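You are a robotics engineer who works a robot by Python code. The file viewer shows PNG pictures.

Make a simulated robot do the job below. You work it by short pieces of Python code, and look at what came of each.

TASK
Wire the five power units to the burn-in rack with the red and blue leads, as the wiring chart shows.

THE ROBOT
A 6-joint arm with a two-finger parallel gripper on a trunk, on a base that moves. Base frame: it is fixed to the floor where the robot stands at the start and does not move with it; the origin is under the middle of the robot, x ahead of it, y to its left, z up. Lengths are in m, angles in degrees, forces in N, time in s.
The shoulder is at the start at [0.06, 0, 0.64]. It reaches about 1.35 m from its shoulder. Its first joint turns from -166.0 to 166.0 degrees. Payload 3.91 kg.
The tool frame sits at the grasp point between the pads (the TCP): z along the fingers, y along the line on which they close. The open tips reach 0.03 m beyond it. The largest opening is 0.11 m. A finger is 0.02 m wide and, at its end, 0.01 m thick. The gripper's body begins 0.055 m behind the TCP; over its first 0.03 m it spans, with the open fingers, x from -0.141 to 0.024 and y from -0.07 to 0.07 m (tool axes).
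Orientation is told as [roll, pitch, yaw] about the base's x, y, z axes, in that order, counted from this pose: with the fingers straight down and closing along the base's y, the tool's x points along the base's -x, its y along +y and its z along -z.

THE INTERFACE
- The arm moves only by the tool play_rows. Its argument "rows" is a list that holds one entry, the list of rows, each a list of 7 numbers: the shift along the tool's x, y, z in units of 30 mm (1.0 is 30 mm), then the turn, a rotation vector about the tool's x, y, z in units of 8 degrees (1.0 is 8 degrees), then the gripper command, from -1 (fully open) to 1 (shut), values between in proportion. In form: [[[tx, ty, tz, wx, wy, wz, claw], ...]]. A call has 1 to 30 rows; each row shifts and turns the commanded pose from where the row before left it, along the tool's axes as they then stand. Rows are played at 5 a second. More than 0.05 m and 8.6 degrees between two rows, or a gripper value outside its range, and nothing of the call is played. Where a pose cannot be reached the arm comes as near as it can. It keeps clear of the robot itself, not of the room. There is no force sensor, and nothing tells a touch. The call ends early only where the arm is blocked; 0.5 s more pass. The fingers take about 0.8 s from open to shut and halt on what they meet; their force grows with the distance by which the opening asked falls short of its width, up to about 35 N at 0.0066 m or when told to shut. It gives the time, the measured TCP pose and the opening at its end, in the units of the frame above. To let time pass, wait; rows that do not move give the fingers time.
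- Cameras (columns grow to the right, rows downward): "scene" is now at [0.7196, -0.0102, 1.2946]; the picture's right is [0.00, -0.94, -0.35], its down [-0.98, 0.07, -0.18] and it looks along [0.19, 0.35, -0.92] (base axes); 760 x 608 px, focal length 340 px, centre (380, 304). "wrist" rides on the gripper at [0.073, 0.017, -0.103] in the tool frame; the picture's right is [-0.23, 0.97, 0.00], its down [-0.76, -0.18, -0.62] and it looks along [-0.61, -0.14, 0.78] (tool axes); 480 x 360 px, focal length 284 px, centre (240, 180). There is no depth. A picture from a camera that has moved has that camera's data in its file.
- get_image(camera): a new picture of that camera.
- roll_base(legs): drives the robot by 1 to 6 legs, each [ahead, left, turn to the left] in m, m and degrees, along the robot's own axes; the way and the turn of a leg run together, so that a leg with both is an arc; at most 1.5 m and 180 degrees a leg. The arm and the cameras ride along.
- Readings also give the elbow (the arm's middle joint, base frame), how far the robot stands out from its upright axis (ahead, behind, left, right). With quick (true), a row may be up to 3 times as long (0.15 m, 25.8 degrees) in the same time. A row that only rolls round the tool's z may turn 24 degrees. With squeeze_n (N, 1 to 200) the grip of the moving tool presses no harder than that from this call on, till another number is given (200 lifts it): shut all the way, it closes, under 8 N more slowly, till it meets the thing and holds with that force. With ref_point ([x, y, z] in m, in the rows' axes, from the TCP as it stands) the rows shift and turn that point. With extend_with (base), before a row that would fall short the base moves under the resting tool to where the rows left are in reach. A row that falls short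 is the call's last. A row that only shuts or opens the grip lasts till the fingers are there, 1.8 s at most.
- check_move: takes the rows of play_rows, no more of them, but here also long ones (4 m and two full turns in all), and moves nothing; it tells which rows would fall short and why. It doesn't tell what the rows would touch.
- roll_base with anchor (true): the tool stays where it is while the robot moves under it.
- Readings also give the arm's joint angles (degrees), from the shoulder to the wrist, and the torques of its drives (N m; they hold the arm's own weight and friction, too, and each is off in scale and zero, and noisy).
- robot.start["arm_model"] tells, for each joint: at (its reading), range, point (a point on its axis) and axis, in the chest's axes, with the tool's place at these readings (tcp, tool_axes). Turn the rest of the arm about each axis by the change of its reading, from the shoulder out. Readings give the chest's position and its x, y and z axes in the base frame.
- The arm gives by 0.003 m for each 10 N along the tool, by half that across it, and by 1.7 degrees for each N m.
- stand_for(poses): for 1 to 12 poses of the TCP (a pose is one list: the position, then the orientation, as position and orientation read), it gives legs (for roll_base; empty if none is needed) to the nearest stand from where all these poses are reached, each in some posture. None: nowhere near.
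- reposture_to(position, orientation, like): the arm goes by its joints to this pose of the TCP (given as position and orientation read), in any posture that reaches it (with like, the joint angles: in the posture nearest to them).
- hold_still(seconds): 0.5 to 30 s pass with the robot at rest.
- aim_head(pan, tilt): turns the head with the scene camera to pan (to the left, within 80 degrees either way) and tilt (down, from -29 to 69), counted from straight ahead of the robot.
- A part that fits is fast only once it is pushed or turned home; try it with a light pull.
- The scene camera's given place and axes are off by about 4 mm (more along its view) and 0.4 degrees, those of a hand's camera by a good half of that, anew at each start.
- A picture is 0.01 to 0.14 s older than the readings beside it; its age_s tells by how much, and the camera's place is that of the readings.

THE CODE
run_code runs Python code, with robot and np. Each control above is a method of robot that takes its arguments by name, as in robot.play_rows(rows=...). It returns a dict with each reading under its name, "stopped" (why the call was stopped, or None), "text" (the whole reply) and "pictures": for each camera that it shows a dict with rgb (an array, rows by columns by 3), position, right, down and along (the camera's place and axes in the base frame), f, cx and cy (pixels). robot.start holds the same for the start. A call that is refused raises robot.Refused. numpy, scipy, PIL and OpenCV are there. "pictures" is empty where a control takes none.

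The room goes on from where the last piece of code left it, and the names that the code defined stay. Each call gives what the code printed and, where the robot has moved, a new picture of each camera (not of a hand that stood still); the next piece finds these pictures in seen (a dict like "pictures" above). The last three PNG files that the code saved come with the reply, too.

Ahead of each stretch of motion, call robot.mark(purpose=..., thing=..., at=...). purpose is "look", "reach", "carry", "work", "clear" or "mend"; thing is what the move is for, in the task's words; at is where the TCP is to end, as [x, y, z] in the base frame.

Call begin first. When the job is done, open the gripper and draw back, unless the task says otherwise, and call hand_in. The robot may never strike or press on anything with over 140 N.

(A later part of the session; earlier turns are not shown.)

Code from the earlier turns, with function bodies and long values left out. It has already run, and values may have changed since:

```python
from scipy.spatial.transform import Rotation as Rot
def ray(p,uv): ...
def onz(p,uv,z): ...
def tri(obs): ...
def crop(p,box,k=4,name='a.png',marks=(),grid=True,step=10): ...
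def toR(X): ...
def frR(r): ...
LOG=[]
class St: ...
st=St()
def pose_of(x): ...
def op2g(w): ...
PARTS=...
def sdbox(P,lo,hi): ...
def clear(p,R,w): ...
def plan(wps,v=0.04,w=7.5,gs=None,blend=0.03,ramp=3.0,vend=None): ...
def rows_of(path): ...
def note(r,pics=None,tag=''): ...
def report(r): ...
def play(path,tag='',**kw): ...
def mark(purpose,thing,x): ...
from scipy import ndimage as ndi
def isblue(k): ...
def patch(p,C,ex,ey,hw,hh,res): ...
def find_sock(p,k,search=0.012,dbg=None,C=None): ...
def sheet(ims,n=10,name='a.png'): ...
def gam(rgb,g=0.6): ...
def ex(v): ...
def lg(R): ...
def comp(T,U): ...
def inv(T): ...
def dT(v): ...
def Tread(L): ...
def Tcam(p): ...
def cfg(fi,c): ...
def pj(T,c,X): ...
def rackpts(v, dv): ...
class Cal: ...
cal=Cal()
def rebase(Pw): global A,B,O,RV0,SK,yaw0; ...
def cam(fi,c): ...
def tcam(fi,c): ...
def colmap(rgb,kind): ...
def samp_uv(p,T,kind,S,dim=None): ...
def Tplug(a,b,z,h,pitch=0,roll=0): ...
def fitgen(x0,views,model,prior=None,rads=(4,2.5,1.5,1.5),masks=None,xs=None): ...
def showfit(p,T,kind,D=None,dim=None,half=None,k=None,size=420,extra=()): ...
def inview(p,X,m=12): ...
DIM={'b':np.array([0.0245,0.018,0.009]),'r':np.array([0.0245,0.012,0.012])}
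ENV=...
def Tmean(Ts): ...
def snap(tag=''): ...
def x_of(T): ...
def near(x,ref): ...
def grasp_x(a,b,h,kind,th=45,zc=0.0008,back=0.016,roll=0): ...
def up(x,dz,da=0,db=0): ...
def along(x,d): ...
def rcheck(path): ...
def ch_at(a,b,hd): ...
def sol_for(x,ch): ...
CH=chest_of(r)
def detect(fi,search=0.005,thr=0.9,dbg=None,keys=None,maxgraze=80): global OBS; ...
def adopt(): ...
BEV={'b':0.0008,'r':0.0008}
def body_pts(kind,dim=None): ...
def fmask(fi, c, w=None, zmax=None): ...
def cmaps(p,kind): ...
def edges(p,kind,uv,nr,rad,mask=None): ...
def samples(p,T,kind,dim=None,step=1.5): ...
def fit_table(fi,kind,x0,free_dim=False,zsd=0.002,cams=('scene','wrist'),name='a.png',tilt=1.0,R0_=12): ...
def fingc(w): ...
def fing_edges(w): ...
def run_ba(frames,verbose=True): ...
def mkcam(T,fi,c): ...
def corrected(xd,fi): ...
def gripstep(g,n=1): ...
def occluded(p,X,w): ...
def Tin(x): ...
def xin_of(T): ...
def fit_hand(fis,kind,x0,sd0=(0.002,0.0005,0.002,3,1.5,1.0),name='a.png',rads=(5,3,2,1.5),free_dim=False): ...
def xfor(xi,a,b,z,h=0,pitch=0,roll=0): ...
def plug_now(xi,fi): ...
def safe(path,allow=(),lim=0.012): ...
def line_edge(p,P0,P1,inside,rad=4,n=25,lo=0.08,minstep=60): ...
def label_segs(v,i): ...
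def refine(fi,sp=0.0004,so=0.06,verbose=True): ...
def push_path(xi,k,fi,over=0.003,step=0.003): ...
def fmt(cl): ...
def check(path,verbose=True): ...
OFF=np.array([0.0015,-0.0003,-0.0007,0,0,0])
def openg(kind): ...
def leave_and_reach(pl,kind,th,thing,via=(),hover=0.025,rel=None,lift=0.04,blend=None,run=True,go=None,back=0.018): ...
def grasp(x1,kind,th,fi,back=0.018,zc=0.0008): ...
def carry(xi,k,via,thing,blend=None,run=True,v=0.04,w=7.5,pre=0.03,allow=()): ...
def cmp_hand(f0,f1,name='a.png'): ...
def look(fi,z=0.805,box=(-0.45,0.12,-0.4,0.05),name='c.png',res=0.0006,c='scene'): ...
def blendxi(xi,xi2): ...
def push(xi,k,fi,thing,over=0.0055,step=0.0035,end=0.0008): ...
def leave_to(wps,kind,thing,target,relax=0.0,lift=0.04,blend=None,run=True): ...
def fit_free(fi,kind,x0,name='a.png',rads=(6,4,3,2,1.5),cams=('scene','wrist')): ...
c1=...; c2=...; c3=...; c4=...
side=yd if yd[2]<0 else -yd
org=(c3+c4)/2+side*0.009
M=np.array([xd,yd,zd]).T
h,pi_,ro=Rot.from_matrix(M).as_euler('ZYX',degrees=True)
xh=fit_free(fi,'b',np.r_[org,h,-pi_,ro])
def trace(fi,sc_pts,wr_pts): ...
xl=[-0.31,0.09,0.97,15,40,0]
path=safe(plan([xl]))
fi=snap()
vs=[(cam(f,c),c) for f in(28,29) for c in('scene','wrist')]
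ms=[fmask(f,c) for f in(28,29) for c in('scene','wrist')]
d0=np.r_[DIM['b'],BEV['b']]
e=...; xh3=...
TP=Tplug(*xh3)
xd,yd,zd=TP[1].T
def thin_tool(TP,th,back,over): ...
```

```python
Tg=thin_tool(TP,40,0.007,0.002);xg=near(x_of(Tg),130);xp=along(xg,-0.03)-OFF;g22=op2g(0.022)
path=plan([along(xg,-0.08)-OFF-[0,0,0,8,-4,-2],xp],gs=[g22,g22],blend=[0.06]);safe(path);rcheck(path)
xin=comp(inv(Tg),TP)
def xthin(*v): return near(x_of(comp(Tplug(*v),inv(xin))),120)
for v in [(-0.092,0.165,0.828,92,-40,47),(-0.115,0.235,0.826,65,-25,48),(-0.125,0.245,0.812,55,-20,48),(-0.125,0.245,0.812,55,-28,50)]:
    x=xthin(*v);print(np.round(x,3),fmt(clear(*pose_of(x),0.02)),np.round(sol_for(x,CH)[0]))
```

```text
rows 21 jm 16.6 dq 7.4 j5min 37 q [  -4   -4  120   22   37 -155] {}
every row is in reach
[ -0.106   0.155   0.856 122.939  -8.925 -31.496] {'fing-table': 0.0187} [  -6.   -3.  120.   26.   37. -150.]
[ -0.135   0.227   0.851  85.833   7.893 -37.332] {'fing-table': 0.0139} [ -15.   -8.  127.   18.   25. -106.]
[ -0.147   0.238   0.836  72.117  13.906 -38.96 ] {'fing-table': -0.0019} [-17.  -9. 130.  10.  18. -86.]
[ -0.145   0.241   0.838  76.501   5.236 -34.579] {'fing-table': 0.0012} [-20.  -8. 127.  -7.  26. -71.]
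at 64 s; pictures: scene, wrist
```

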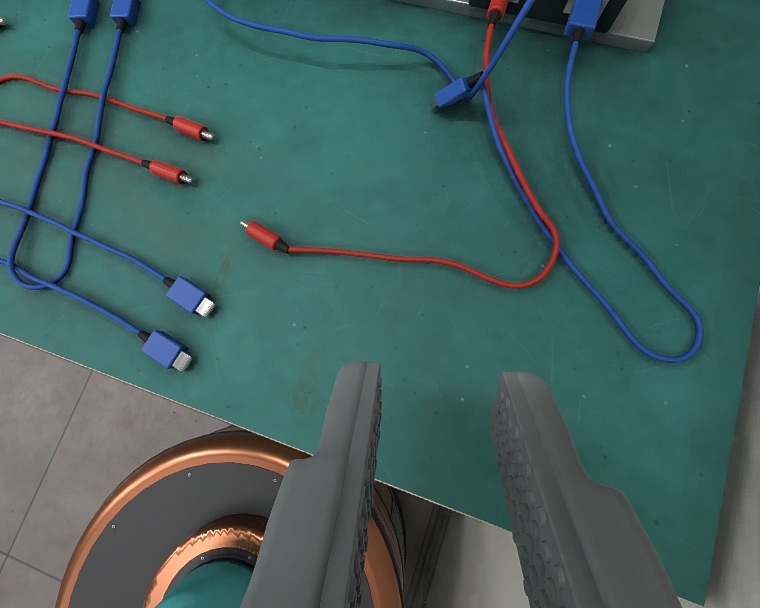

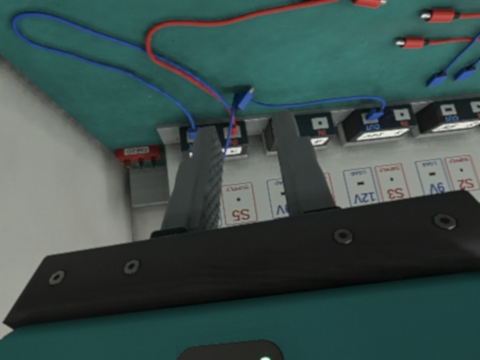

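```python
mark('mend',"unit 5's blue plug, hooked on another lead",xg)
play(path,'pre');fi=snap();refine(fi)
xh=fit_free(fi,'b',xh3)
```

```text
#30 t=69.3 stop=None err mm(a,b,z) [ 0.33 -0.28  0.43] deg [0.05 0.34 0.17] open 0.0225 tq [-0.74, -20.79, -0.27, -19.7, 0.19, -0.6, 0.1]
snap 30 vs cmd [ 0.13 -0.82  0.52] [0.08 0.33 0.18]
refine ['s4OUT', 'w4OUT', 'w4IN'] edges 4 shift [0.16 0.47 0.1 ] sd [0.19 0.16 0.16] px 1.58 0.64 vs cmd [ 0.29 -0.35  0.62]
plug [-0.0847  0.1396  0.8096] [ 98.9 -45.7  47. ] sd [0.11 0.12 0.07] [1.  0.7 0.8] e 0.17 [104, 46]
at 69 s; pictures: scene, wrist, a.png
```

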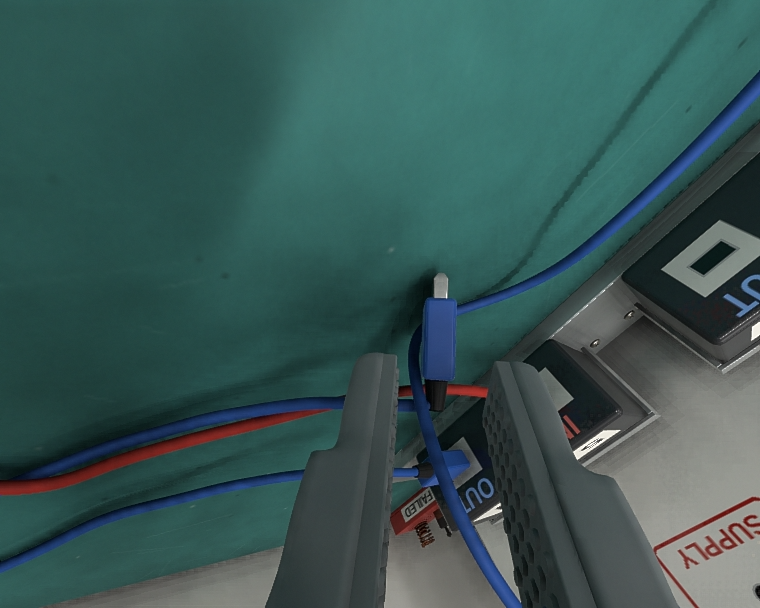

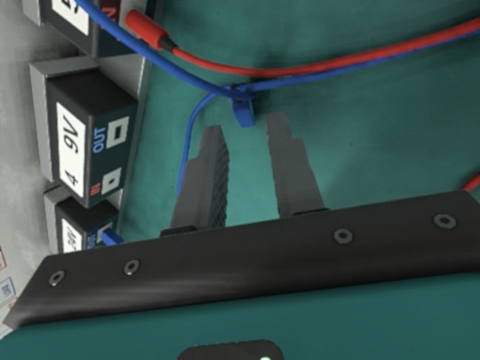

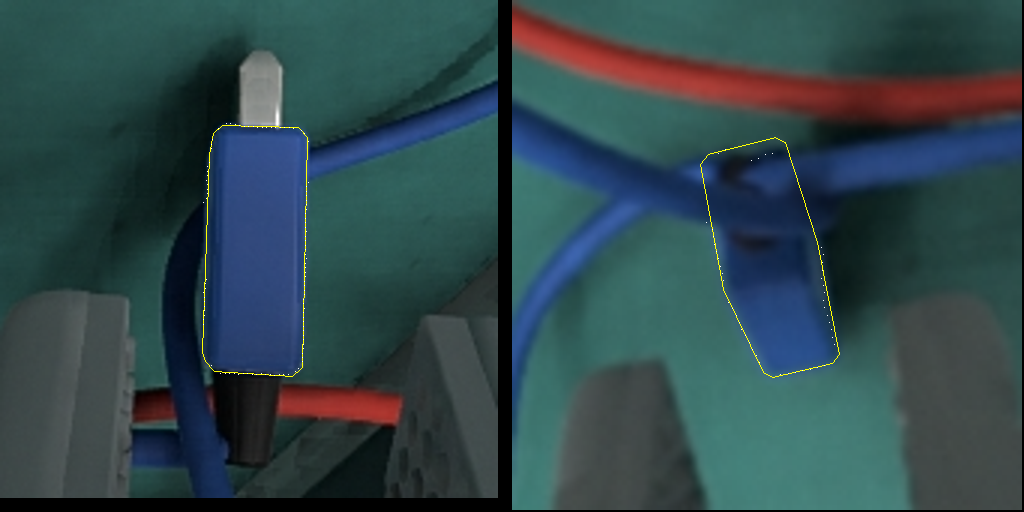

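```python
TP=Tplug(*(0.5*(xh+xh3)));Tg=thin_tool(TP,40,0.0062,0.002)
P=trace(fi,[(416,342),(414.5,360),(418,385),(425,415),(436,450)],[(200,85),(215,92),(230,98),(245,101),(253,100),(256,96)])
print(np.round((frR(P)-Tg[0])@Tg[1]*1e3,1))
xg=corrected(near(x_of(Tg),130),fi);path=plan([xg],v=0.012,ramp=1.5);path=np.vstack([path,np.r_[xg,st.g],np.r_[xg,1.0]]);check(path)
```

```text
(416, 342) [-0.087  0.125  0.816] 0.1
(414.5, 360) [-0.089  0.122  0.822] 0.1
(418, 385) [-0.09   0.119  0.83 ] 0.1
(425, 415) [-0.091  0.117  0.839] 0.1
(436, 450) [-0.09   0.114  0.849] 0.0
[[ 6.8  6.9 24.3]
 [ 9.5  7.2 17.9]
 [12.9  5.8  9.9]
 [16.8  3.4  1.6]
 [21.9  0.1 -6.4]]
rows 7 jm 13.6 dq 0.9 j5min 34 q [  -5   -1  120   24   34 -158] {'head-table': 0.0247, 'fing-table': -0.0004}
at 69 s; pictures: none, as the robot has not moved
```

```python
Tg=(Tg[0]+Tg[1]@np.array([-0.008,0.0,-0.0035]),Tg[1])
xg=corrected(near(x_of(Tg),130),fi);w0=along(xg,-0.018)
path=plan([w0,xg],v=0.012,ramp=1.5,blend=0.004);path=np.vstack([path,np.r_[xg,st.g],np.r_[xg,1.0]]);safe(path,allow=('fing-table',))
play(path,'grasp');fi=snap();xh=fit_free(fi,'b',0.5*(xh+xh3))
```

```text
rows 7 jm 14.3 dq 1.0 j5min 34 q [  -5   -2  121   24   34 -158] {'fing-table': 0.0007}
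#31 t=71.2 stop=None err mm(a,b,z) [-0.16 -0.23 -0.48] deg [0.04 0.46 0.16] open 0.0087 tq [-0.46, -22.43, 0.11, -19.81, 0.24, -0.53, 0.1]
snap 31 vs cmd [ 0.12 -0.22  0.26] [0.08 0.37 0.1 ]
plug [-0.085   0.1391  0.8094] [ 95.8 -46.6  49.2] sd [0.13 0.12 0.08] [0.7 0.6 1. ] e 0.17 [36, 30]
at 71 s; pictures: scene, wrist, a.png
```

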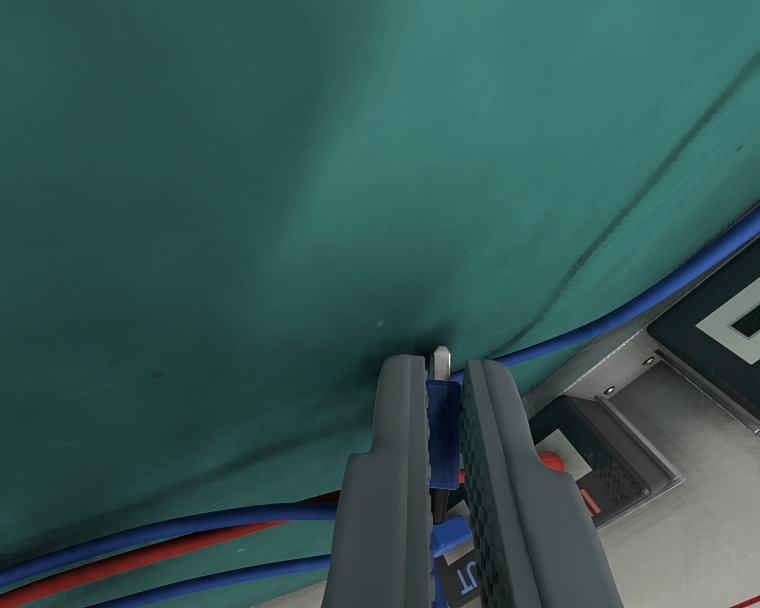

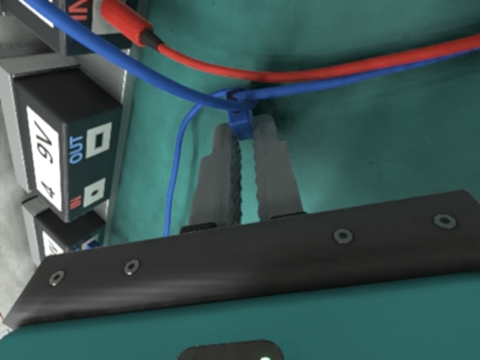

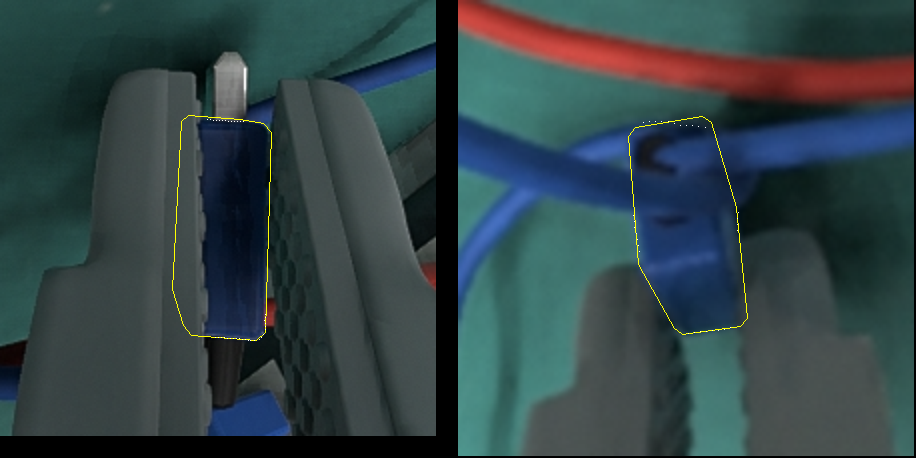

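```python
xin=comp(inv(cal.T[fi]),Tplug(*xh))
W=[xthin(-0.082,0.155,0.824,92,-40,48),xthin(-0.095,0.20,0.832,78,-32,49),xthin(-0.118,0.24,0.828,60,-28,50)]
path=safe(plan(W,v=0.018,w=5,blend=0.02),allow=('fing-table',))
mark('mend',"unit 5's blue plug: draw it clear and lay it flat",W[-1]);play(path,'unhook');fi=snap()
```

```text
rows 14 jm 14.4 dq 10.1 j5min 25 q [-19  -9 126   3  25 -88] {'fing-table': 0.0043}
#32 t=74.3 stop=None err mm(a,b,z) [ 1.48 -0.45 -0.53] deg [-0.02  0.13  0.36] open 0.0087 tq [-0.51, -15.97, -0.42, -20.66, 0.04, -0.87, 0.09]
snap 32 vs cmd [ 1.51 -0.99 -0.16] [0.04 0.23 0.4 ]
at 74 s; pictures: scene, wrist
```

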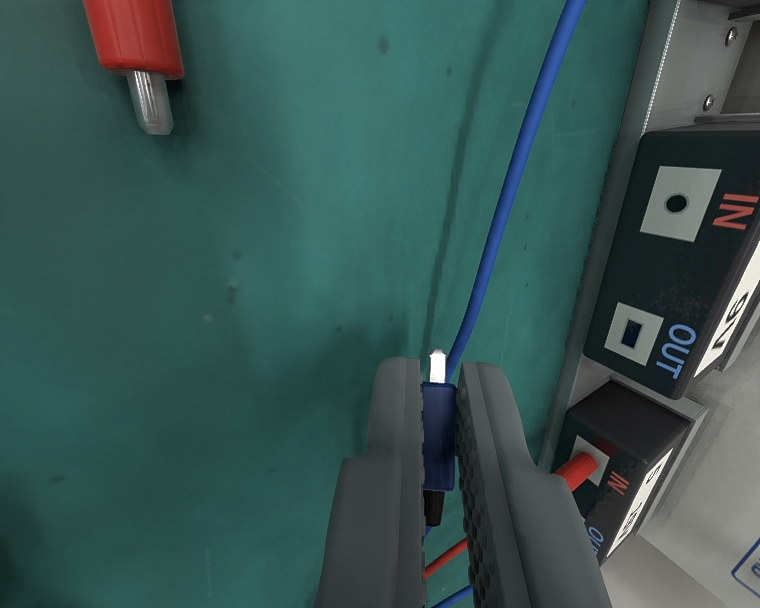

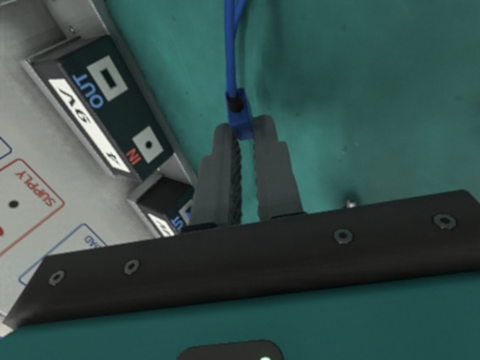

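```python
refine(fi)
crop(gam(LOG[fi]['pics']['wrist']['rgb'],0.6),(170,0,310,150),7,'a.png',step=20)
p=cam(fi,'scene')
for u in [(575,0),(520,155),(480,290),(455,365)]: print([np.round(toR(onz(p,u,z)),3) for z in(0.81,0.82,0.83)])
print('shadow',[np.round(toR(onz(p,u,0.8)),3) for u in[(497,5),(455,170),(428,345)]])
print(toR(cam(fi,'wrist')['position']),toR(p['position']))
crop(gam(LOG[fi]['pics']['scene']['rgb'],0.7),(380,330,560,608),4,'b.png',step=20)
```

```text
refine ['s4OUT', 's4IN', 'w4OUT', 'w4IN'] edges 3 shift [0.14 0.11 0.02] sd [0.17 0.15 0.15] px 0.36 0.42 vs cmd [ 1.65 -0.88 -0.14]
[array([-0.054,  0.331,  0.81 ]), array([-0.069,  0.328,  0.82 ]), array([-0.083,  0.324,  0.83 ])]
[array([-0.069,  0.293,  0.81 ]), array([-0.082,  0.295,  0.82 ]), array([-0.094,  0.296,  0.83 ])]
[array([-0.081,  0.25 ,  0.81 ]), array([-0.092,  0.258,  0.82 ]), array([-0.103,  0.265,  0.83 ])]
[array([-0.091,  0.222,  0.81 ]), array([-0.101,  0.233,  0.82 ]), array([-0.111,  0.244,  0.83 ])]
shadow [array([-0.073,  0.331,  0.8  ]), array([-0.086,  0.29 ,  0.8  ]), array([-0.096,  0.227,  0.8  ])]
[-0.2158  0.1647  0.9277] [-0.1649  0.3053  0.8852]
at 74 s; pictures: a.png, b.png
```

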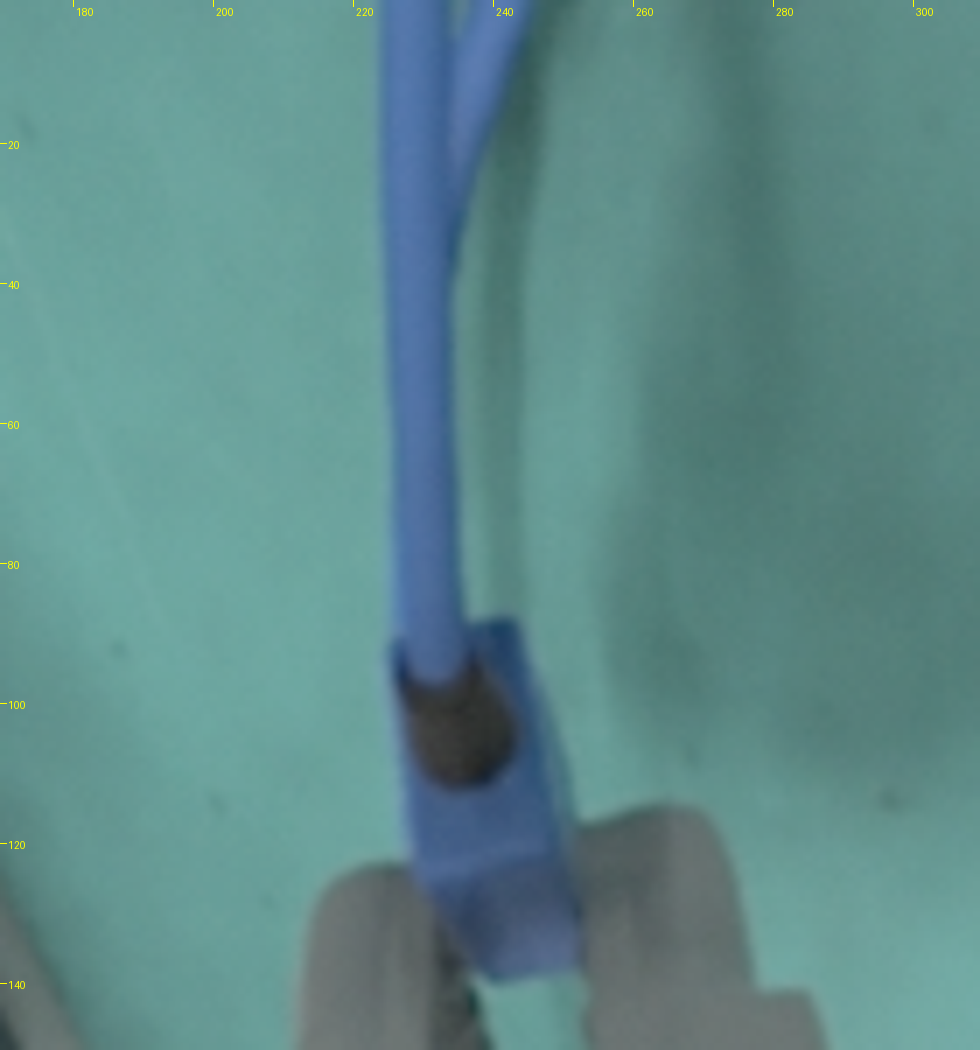

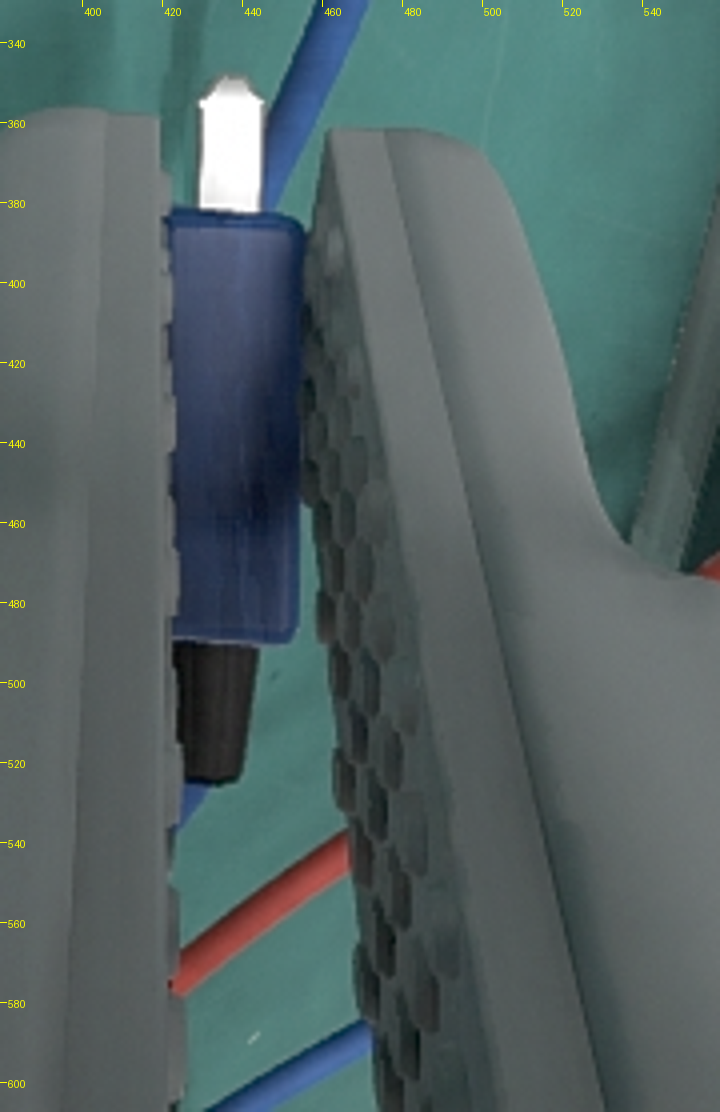

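```python
def width_at(p,u,nr,rad=14):
    lin,nm=cmaps(p,'b');ts=np.arange(-rad,rad+.01,0.25);v=ndi.map_coordinates(lin,[u[1]+ts*nr[1],u[0]+ts*nr[0]],order=1)
    lev=(v.max()+min(v[0],v[-1]))/2;i=np.where(v>lev)[0];return ts[i[-1]]-ts[i[0]],(ts[i[-1]]+ts[i[0]])/2
p4=cam(4,'scene');print('dia',width_at(p4,(431,500),(1,0))[0]*((onz(p4,(431,500),0.803)-p4['position'])@p4['along'])/340.2)
q=cam(fi,'wrist');p=cam(fi,'scene')
def at_depth(p,u,d): r_=ray(p,u);return toR(p['position']+r_*d/(r_@p['along']))
for v in (85,60,45):
    w_,c=width_at(q,(230,v),(1,0));print(v,w_,at_depth(q,(230+c,v),0.004*284.5/w_))
for u in [(229,0),(240,3),(237,18)]: print(u,[np.round(toR(onz(q,u,z)),3) for z in(0.802,0.815,0.83,0.845)])
for u in [(572,10),(520,155),(480,290),(458,355)]:
    w_,c=width_at(p,u,(0.95,0.31),22);print(u,w_,at_depth(p,u,0.004*340.2/w_/ (ray(p,u)@p['along'])**0.3))
print('shadow in wrist',[np.round(toR(onz(q,u,0.8)),3) for u in[(246,5),(241,40),(241,80)]])
print('red',[np.round(toR(onz(p,u,0.82)),3) for u in[(465,540),(425,574)]],'blue',[np.round(toR(onz(p,u,0.815)),3) for u in[(470,588),(435,606)]])
```

```text
dia 0.0038152007213632976
85 9.5 [-0.1316  0.208   0.844 ]
60 8.5 [-0.1192  0.2044  0.8266]
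45 8.75 [-0.1204  0.1982  0.8252]
(229, 0) [array([-0.108,  0.185,  0.802]), array([-0.119,  0.183,  0.815]), array([-0.132,  0.18 ,  0.83 ]), array([-0.145,  0.178,  0.845])]
(240, 3) [array([-0.114,  0.187,  0.802]), array([-0.124,  0.185,  0.815]), array([-0.137,  0.182,  0.83 ]), array([-0.149,  0.179,  0.845])]
(237, 18) [array([-0.11 ,  0.193,  0.802]), array([-0.121,  0.19 ,  0.815]), array([-0.133,  0.187,  0.83 ]), array([-0.146,  0.183,  0.845])]
(572, 10) 16.5 [-0.0573  0.3281  0.8119]
(520, 155) 14.0 [-0.0718  0.2935  0.8124]
(480, 290) 11.75 [-0.0831  0.2516  0.8117]
(458, 355) 9.5 [-0.08    0.2154  0.8   ]
shadow in wrist [array([-0.116,  0.189,  0.8  ]), array([-0.106,  0.205,  0.8  ]), array([-0.098,  0.227,  0.8  ])]
red [array([-0.087,  0.113,  0.82 ]), array([-0.113,  0.111,  0.82 ])] blue [array([-0.071,  0.029,  0.815]), array([-0.101,  0.048,  0.815])]
at 74 s; pictures: none, as the robot has not moved
```

```python
xs=corrected(xthin(-0.147,0.243,0.8108,75,-26,48),fi)
path=plan([xs],v=0.015,w=5,ramp=1.5);path=np.vstack([path,np.r_[xs,1.0],np.r_[xs,op2g(0.017)]]);safe(path,allow=('fing-table',))
mark('mend',"lay unit 5's blue plug flat on the bench",xs);play(path,'setdown');fi=snap()
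```

```text
rows 7 jm 15.9 dq 14.2 j5min 24 q [ -13  -11  131   36   26 -134] {'fing-table': 0.0028}
#33 t=76.1 stop=None err mm(a,b,z) [ 0.77 -0.24  0.68] deg [-0.09  0.05  0.27] open 0.0169 tq [0.26, -13.36, -0.29, -19.31, 0.18, -0.64, 0.16]
snap 33 vs cmd [ 0.67 -0.86  0.91] [-0.04  0.09  0.23]
at 76 s; pictures: scene, wrist
```

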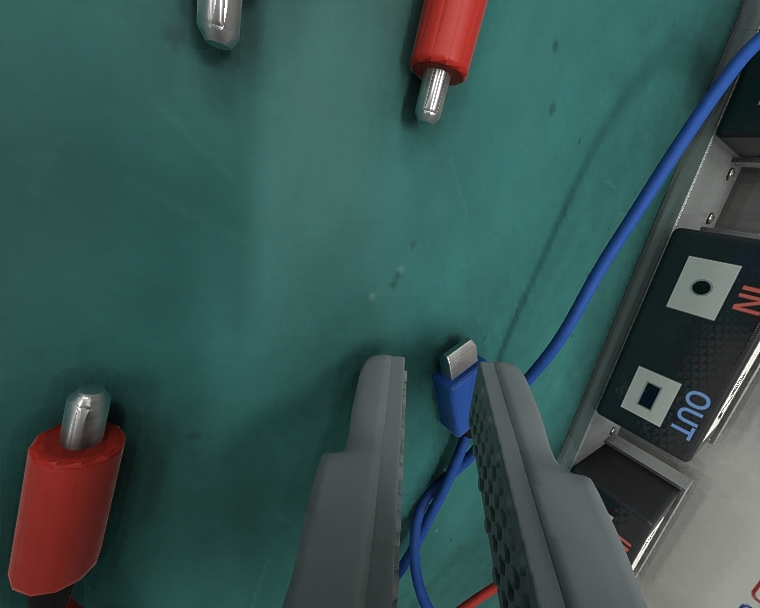

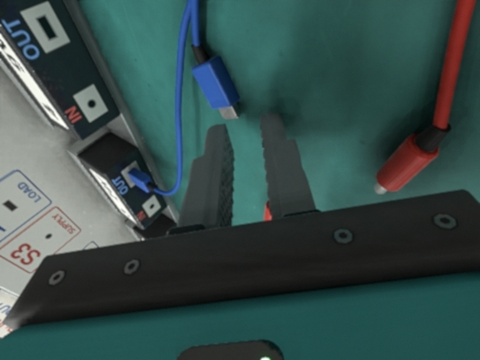

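```python
refine(fi)
p,q=cam(fi,'scene'),cam(fi,'wrist')
a_=tri([(p,(458,356)),(q,(230,115))]);b_=tri([(p,(462,436)),(q,(203,61))]);print(toR(a_[0]),a_[1],toR(b_[0]),b_[1])
f_=toR(onz(q,(226,105),0.805));r_=toR(onz(q,(204,62),0.805));print(f_,r_)
xh=fit_free(fi,'b',[f_[0],f_[1],0.8053,np.degrees(np.arctan2(*(f_-r_)[[1,0]])),0,0],rads=(8,6,4,3,2,1.5))
trace(fi,[(700,115),(620,240),(560,345),(530,380),(470,455),(440,485),(417,520),(415,560),(425,600)],[(160,193),(175,192),(180,170),(178,110),(181,55),(187,15),(195,0)])
crop(gam(q['rgb'],0.7),(150,0,290,140),7,'b.png',step=20);crop(gam(p['rgb'],0.7),(380,320,560,608),4,'c.png',step=20)
```

```text
refine ['s4OUT', 's4IN', 'w4OUT', 'w4IN', 'wS3', 'w3IN'] edges 0 shift [ 0.14 -0.52 -0.4 ] sd [0.15 0.16 0.18] px 0.3 - vs cmd [ 0.81 -1.37  0.51]
[-0.1333  0.2451  0.8066] [array([0.6975, 0.0922]), array([ 0.3493, -0.1149])] [-0.1235  0.2127  0.8098] [array([1.38  , 0.2825]), array([ 0.8869, -0.3212])]
[-0.1294  0.2406  0.805 ] [-0.118   0.2171  0.805 ]
plug [-0.1299  0.2399  0.8053] [116.2   0.3   1.7] sd [0.1  0.06 0.09] [0.3 0.3 0.4] e 0.14 [55, 93]
(700, 115) [-0.078  0.325  0.826] 0.5
(620, 240) [-0.092  0.287  0.823] 0.2
(560, 345) [-0.102  0.252  0.822] 0.6
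(530, 380) [-0.104  0.235  0.817] 0.4
(470, 455) [-0.113  0.199  0.808] 0.1
(440, 485) [-0.123  0.186  0.806] 4.5
(417, 520) [-0.135  0.181  0.813] 27.0
(415, 560) [-0.144  0.178  0.822] 25.1
(425, 600) [-0.149  0.175  0.83 ] 9.0
at 76 s; pictures: a.png, b.png, c.png
```

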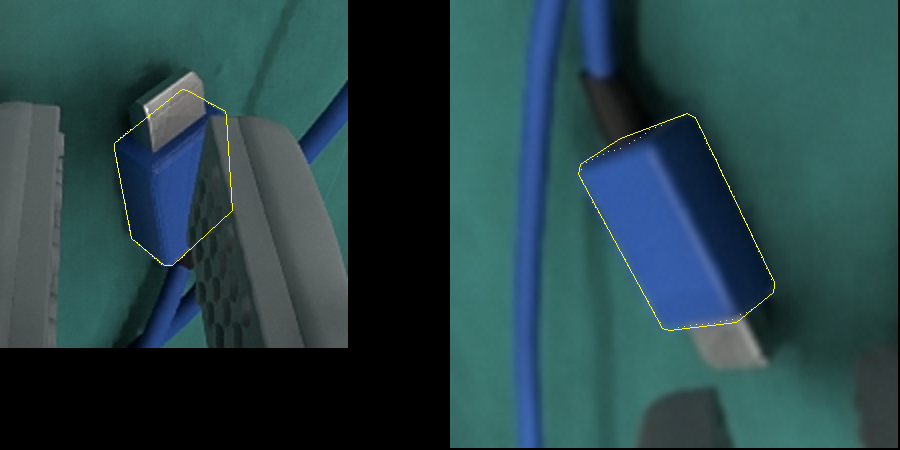

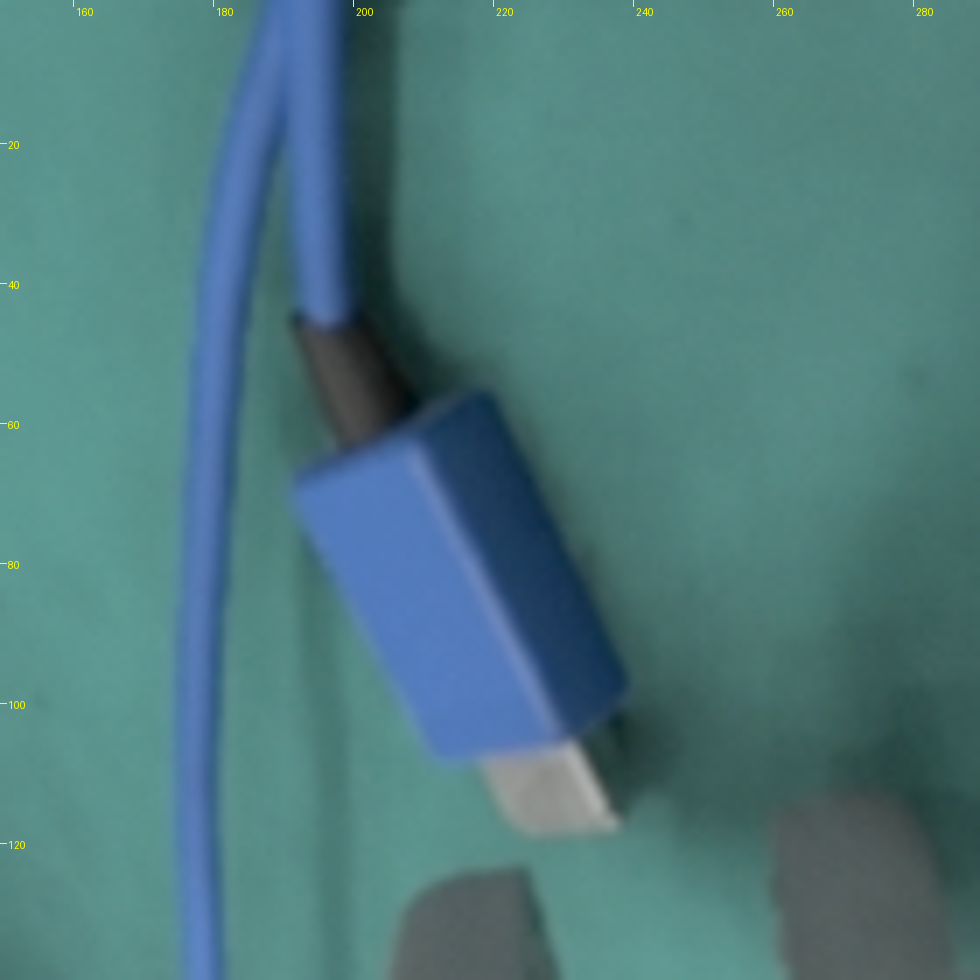

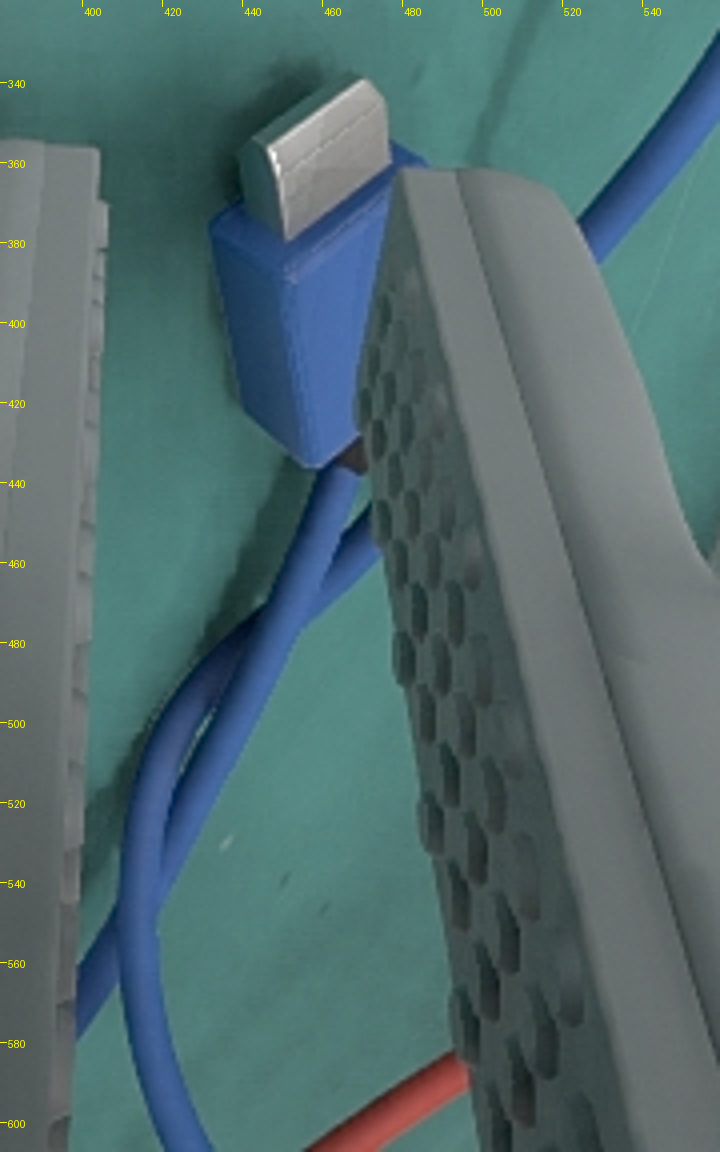

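```python
print(st.x)
plv=xh.copy()
xl=[-0.135,0.235,0.885,116,10,-5];g25=op2g(0.025)
path=safe(plan([along(st.x,-0.02),xl],gs=[st.g,g25],blend=0.015),allow=('fing-table',))
mark('reach',"unit 5's blue lead (second plug)",grasp_x(plv[0],plv[1],plv[3],'b',35));play(path,'way');fi=snap();refine(fi)
```

```text
[ -0.171    0.2398   0.8386  99.4452   5.6989 -39.8341]
rows 9 jm 16.0 dq 8.1 j5min 27 q [ -14    2  109   12   71 -125] {'fing-table': 0.0074}
#34 t=78.6 stop=None err mm(a,b,z) [ 0.49 -2.19 -0.3 ] deg [-0.09  0.04  0.1 ] open 0.0252 tq [0.29, -27.06, -0.29, -19.92, 0.26, 0.12, 0.02]
snap 34 vs cmd [ 0.67 -1.7  -0.28] [-0.08  0.14  0.07]
refine ['s4OUT', 'w4IN', 'w3IN'] edges 0 shift [0.38 0.45 0.01] sd [0.13 0.17 0.16] px 0.21 - vs cmd [ 1.05 -1.26 -0.27]
at 79 s; pictures: scene, wrist
```

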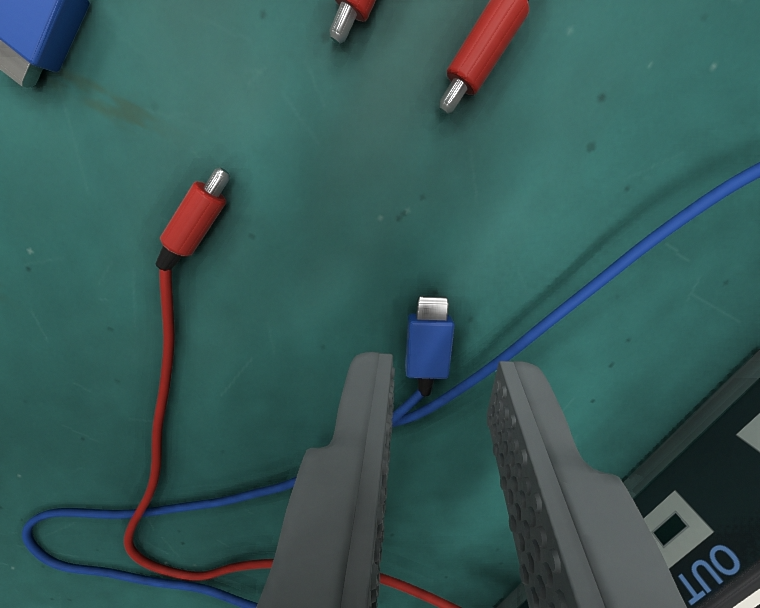

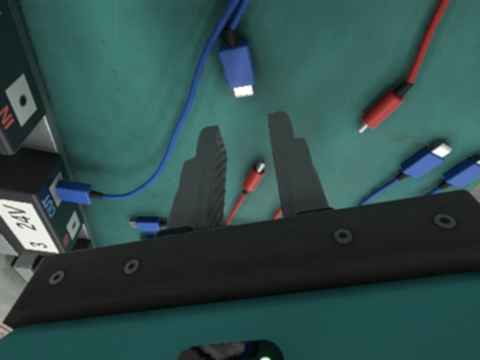

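```python
x1=fit_table(fi,'b',plv[[0,1,3]],R0_=6)
for f_ in (6,13,18,23):
    L=LOG[f_];T=cal.T[f_];bx,by,bh=L['r']['robot x, y, heading'];n=np.array([np.cos(np.radians(bh)),np.sin(np.radians(bh)),0])
    print(L['r']['stands out'][0],round(float(((T[0]+PARTS['head']@T[1].T-[bx,by,0])@n).max()),4))
xp=up(grasp_x(x1[0],x1[1],x1[3],'b',33,back=-0.004),0.018)-OFF
path=safe(plan([up(xp,0.012),xp],v=0.025));play(path,'pre');fi=snap();refine(fi)
x1=fit_table(fi,'b',x1[[0,1,3]],R0_=6)
```

```text
plug a,b,z [-0.1295  0.2399  0.8044] h,pitch,roll [115.2  -2.5  -0.5] dim  sd [0.06 0.06 0.25] [0.2  0.85 0.72] e 0.11 [105, 80]
0.796 0.7973
0.713 0.7148
0.788 0.7899
0.881 0.8829
rows 7 jm 29.8 dq 4.4 j5min 72 q [  -9    9  107   27   85 -132] {'fing-table': 0.0191}
#35 t=80.5 stop=None err mm(a,b,z) [-0.33 -0.44  2.33] deg [-0.04  0.08  0.21] open 0.0252 tq [-0.62, -33.5, -0.02, -18.51, 0.47, 0.51, 0.09]
snap 35 vs cmd [ 0.13 -0.53  1.1 ] [0.03 0.15 0.15]
refine: nothing seen
plug a,b,z [-0.1299  0.2391  0.8052] h,pitch,roll [115.5  -0.7  -0.5] dim  sd [0.04 0.04 0.15] [0.11 0.51 0.39] e 0.11 [154, 69]
at 80 s; pictures: scene, wrist, a.png
```

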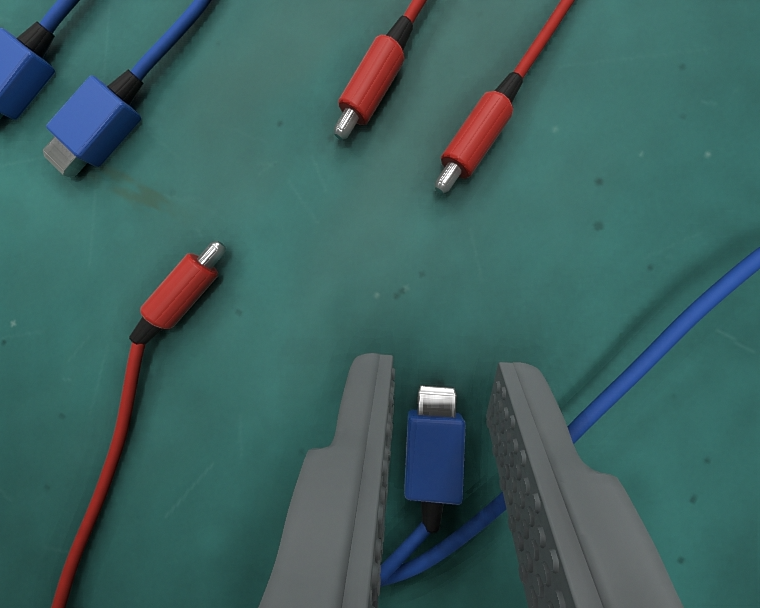

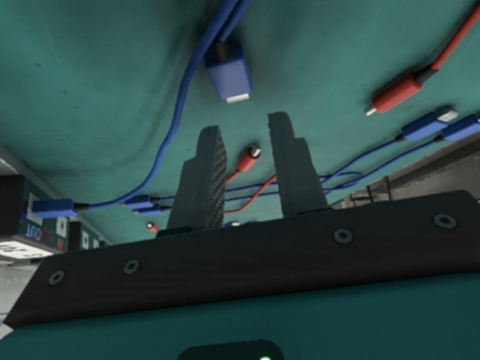

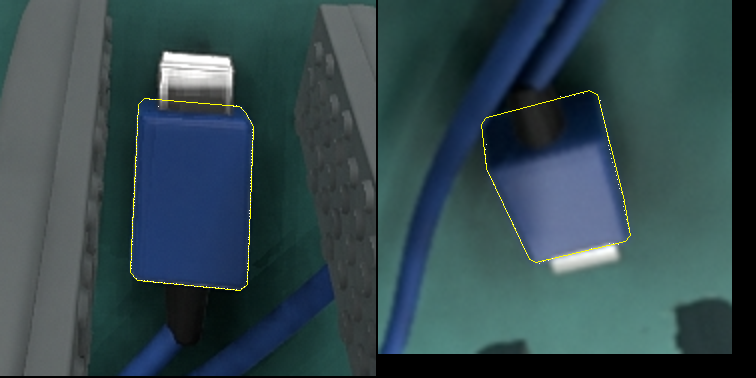

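```python
def inhand_after(x1,kind,f2):
    xi0=xin_of(comp(inv(cal.T[f2]),Tplug(x1[0],x1[1],x1[2],x1[3])));xi0[3]=x_of(cal.T[f2])[4];xi0[1]=0;xi0[4:]=0
    xi=fit_hand(f2,kind,xi0,sd0=(0.002,0.0005,0.002,0.05,1.0,0.2),name='b.png');print('expected',np.round(xi0[:3]*1e3,1));return xi
wa=corrected(grasp_x(x1[0]-0.001,x1[1],x1[3],'b',33,zc=0.0012,back=-0.002),fi);wb=corrected(grasp_x(x1[0]-0.0005,x1[1],x1[3],'b',33,zc=0.0008,back=0.0185),fi)
path=plan([wa,wb],v=0.009,ramp=1.5,blend=0.005);path=np.vstack([path,np.r_[wb,st.g],np.r_[wb,1.0]]);safe(path,allow=('fing-table',))
play(path,'grasp');fi=snap();xi=inhand_after(x1,'b',fi)
```

```text
rows 8 jm 30.4 dq 0.7 j5min 83 q [  -8   11  106   26   84 -134] {'fing-table': -0.0008}
#36 t=82.5 stop=None err mm(a,b,z) [-0.01 -2.55 -0.66] deg [ 0.21  0.24 -0.03] open 0.0167 tq [-0.03, -35.05, -0.11, -18.03, 0.24, 0.47, 0.13]
snap 36 vs cmd [ 0.61 -2.    0.41] [ 0.22  0.29 -0.06]
in hand mm [-8.7   0.22 36.25] tilt,yaw,roll [33.2  0.1 -0.1] sd [0.12 0.05 0.16] [0.05 0.13 0.21] e 0.17 [151, 20] 
expected [-9.6  0.  36.6]
at 83 s; pictures: scene, wrist, b.png
```

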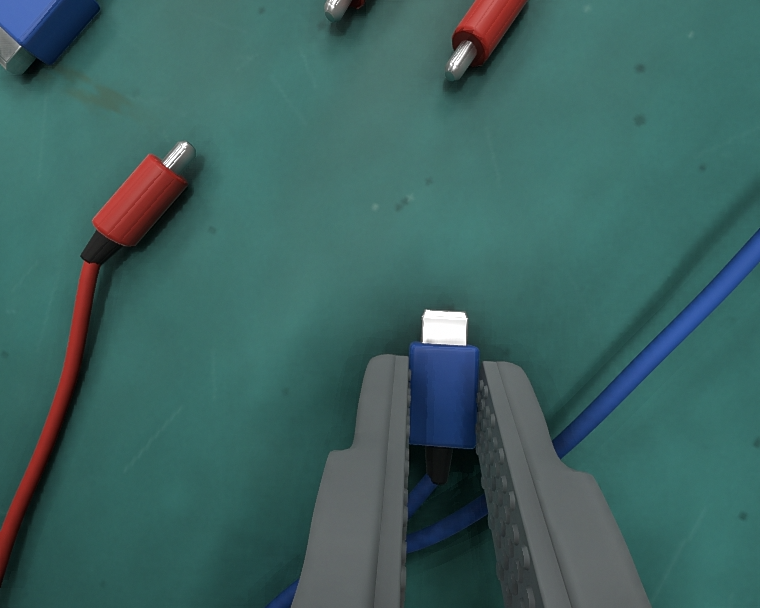

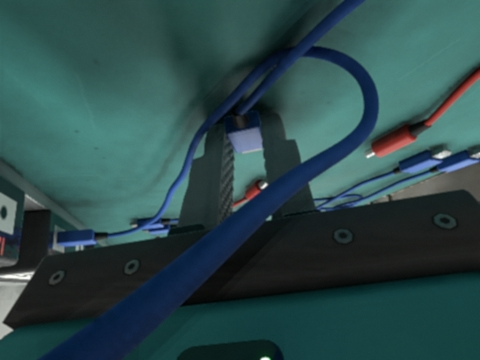

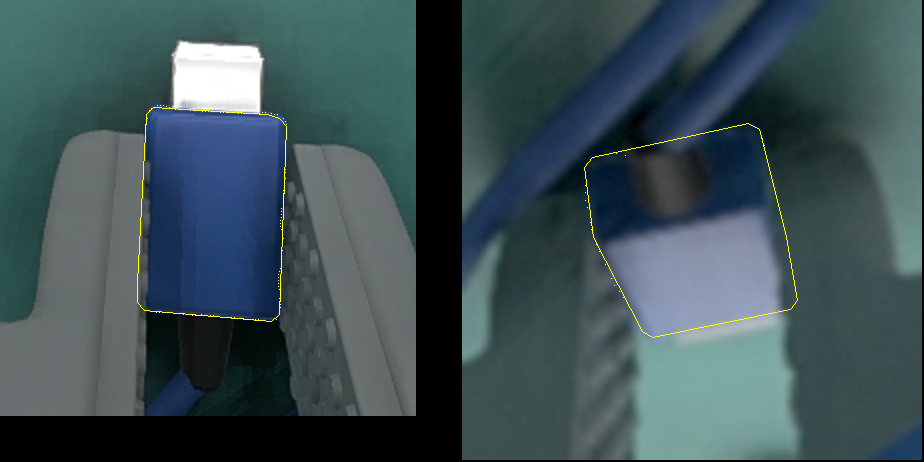

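```python
fi=carry(xi,'19V',[(-0.128,0.243,0.895,112),(-0.07,0.225,0.935,30)],"unit 5's blue plug to the 19V load",v=0.025,blend=[0.03,0.06,0.02],allow=('head-chart',))
xi2=fit_hand(fi,'b',xi,sd0=(0.002,0.0005,0.002,0.05,1.0,0.2))
```

```text
rows 23 jm 25.4 dq 12.3 j5min 41 q [-16   6  99   2  42  -4] {'head-rack': 0.0183, 'head-chart': 0.0217, 'fing-table': 0.0027, 'fing-rack': 0.017}
#37 t=87.5 stop=None err mm(a,b,z) [ 0.98 -0.62 -1.46] deg [0.09 0.03 0.25] open 0.0167 tq [0.04, -32.92, -0.31, -21.41, 0.04, -1.01, 0.03]
snap 37 vs cmd [ 1.38 -0.89 -1.16] [ 0.09 -0.01  0.23]
refine ['wS5', 'wS4'] edges 6 shift [0.1  0.08 0.15] sd [0.13 0.1  0.09] px 0.09 0.18 vs cmd [ 1.48 -0.81 -1.01]
plug vs socket [-13.51  -0.37  -0.3 ] [0.2 0.  0.1] j1dir -1.0
in hand mm [-8.57  0.5  35.67] tilt,yaw,roll [33.2  0.8 -0.1] sd [0.04 0.04 0.05] [0.05 0.13 0.19] e 0.19 [146, 51]
at 87 s; pictures: scene, wrist, a.png
```

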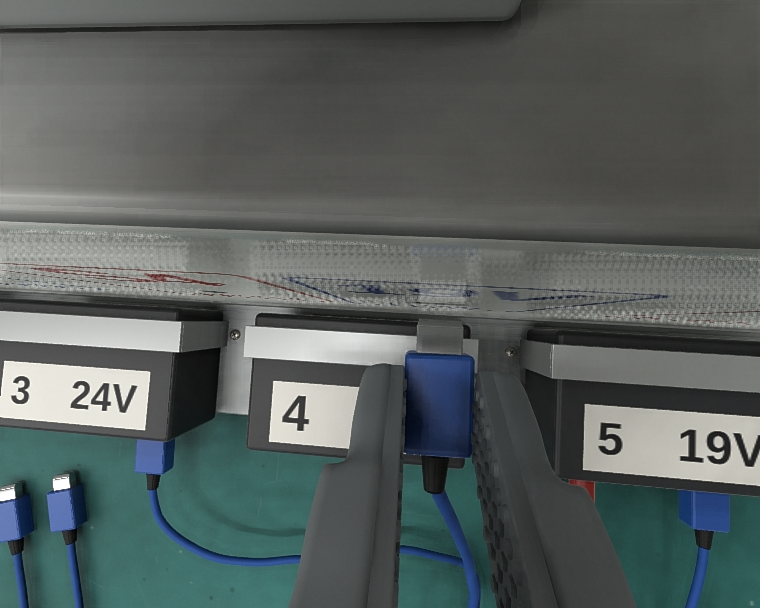

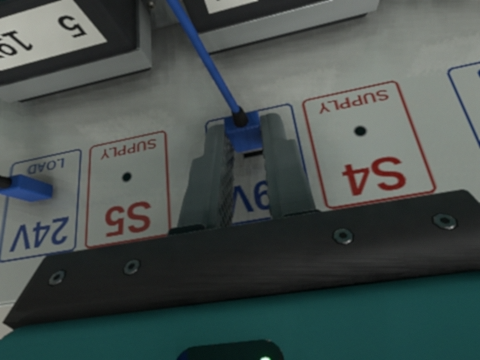

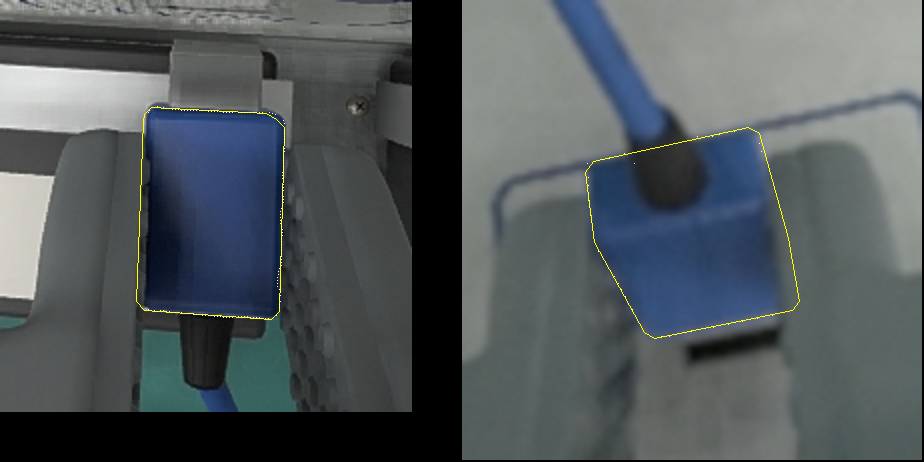

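```python
ENV['chart']=((0.109,0.17,1.015),(0.3,0.61,1.4));ENV['foot']=((0.09,0.17,0.99),(0.3,0.61,1.006))
xb=blendxi(xi,xi2)
f=push(xb,'19V',fi,"push unit 5's blue plug into the 19V load");cmp_hand(fi,f)
```

```text
rows 10 jm 47.8 dq 1.4 j5min 42 q [-16   7  98   1  42  -3] {'head-rack': 0.0171, 'head-chart': 0.0064, 'head-foot': 0.0122, 'fing-rack': -0.0026}
#38 t=89.9 stop=None err mm(a,b,z) [-0.72 -0.94 -0.06] deg [0.   0.4  0.33] open 0.0167 tq [0.96, -31.76, -0.25, -22.96, -0.42, -2.24, 0.11]
snap 38 vs cmd [-0.05 -0.97 -0.24] [0.   0.4  0.22]
refine ['wS5', 'wS4'] edges 4 shift [ 0.41  0.23 -0.38] sd [0.17 0.11 0.09] px 0.07 0.12 vs cmd [ 0.37 -0.73 -0.62]
seat [-0.42  0.04  0.23] [-0.  -0.4 -0.1]
at 90 s; pictures: scene, wrist, a.png
```

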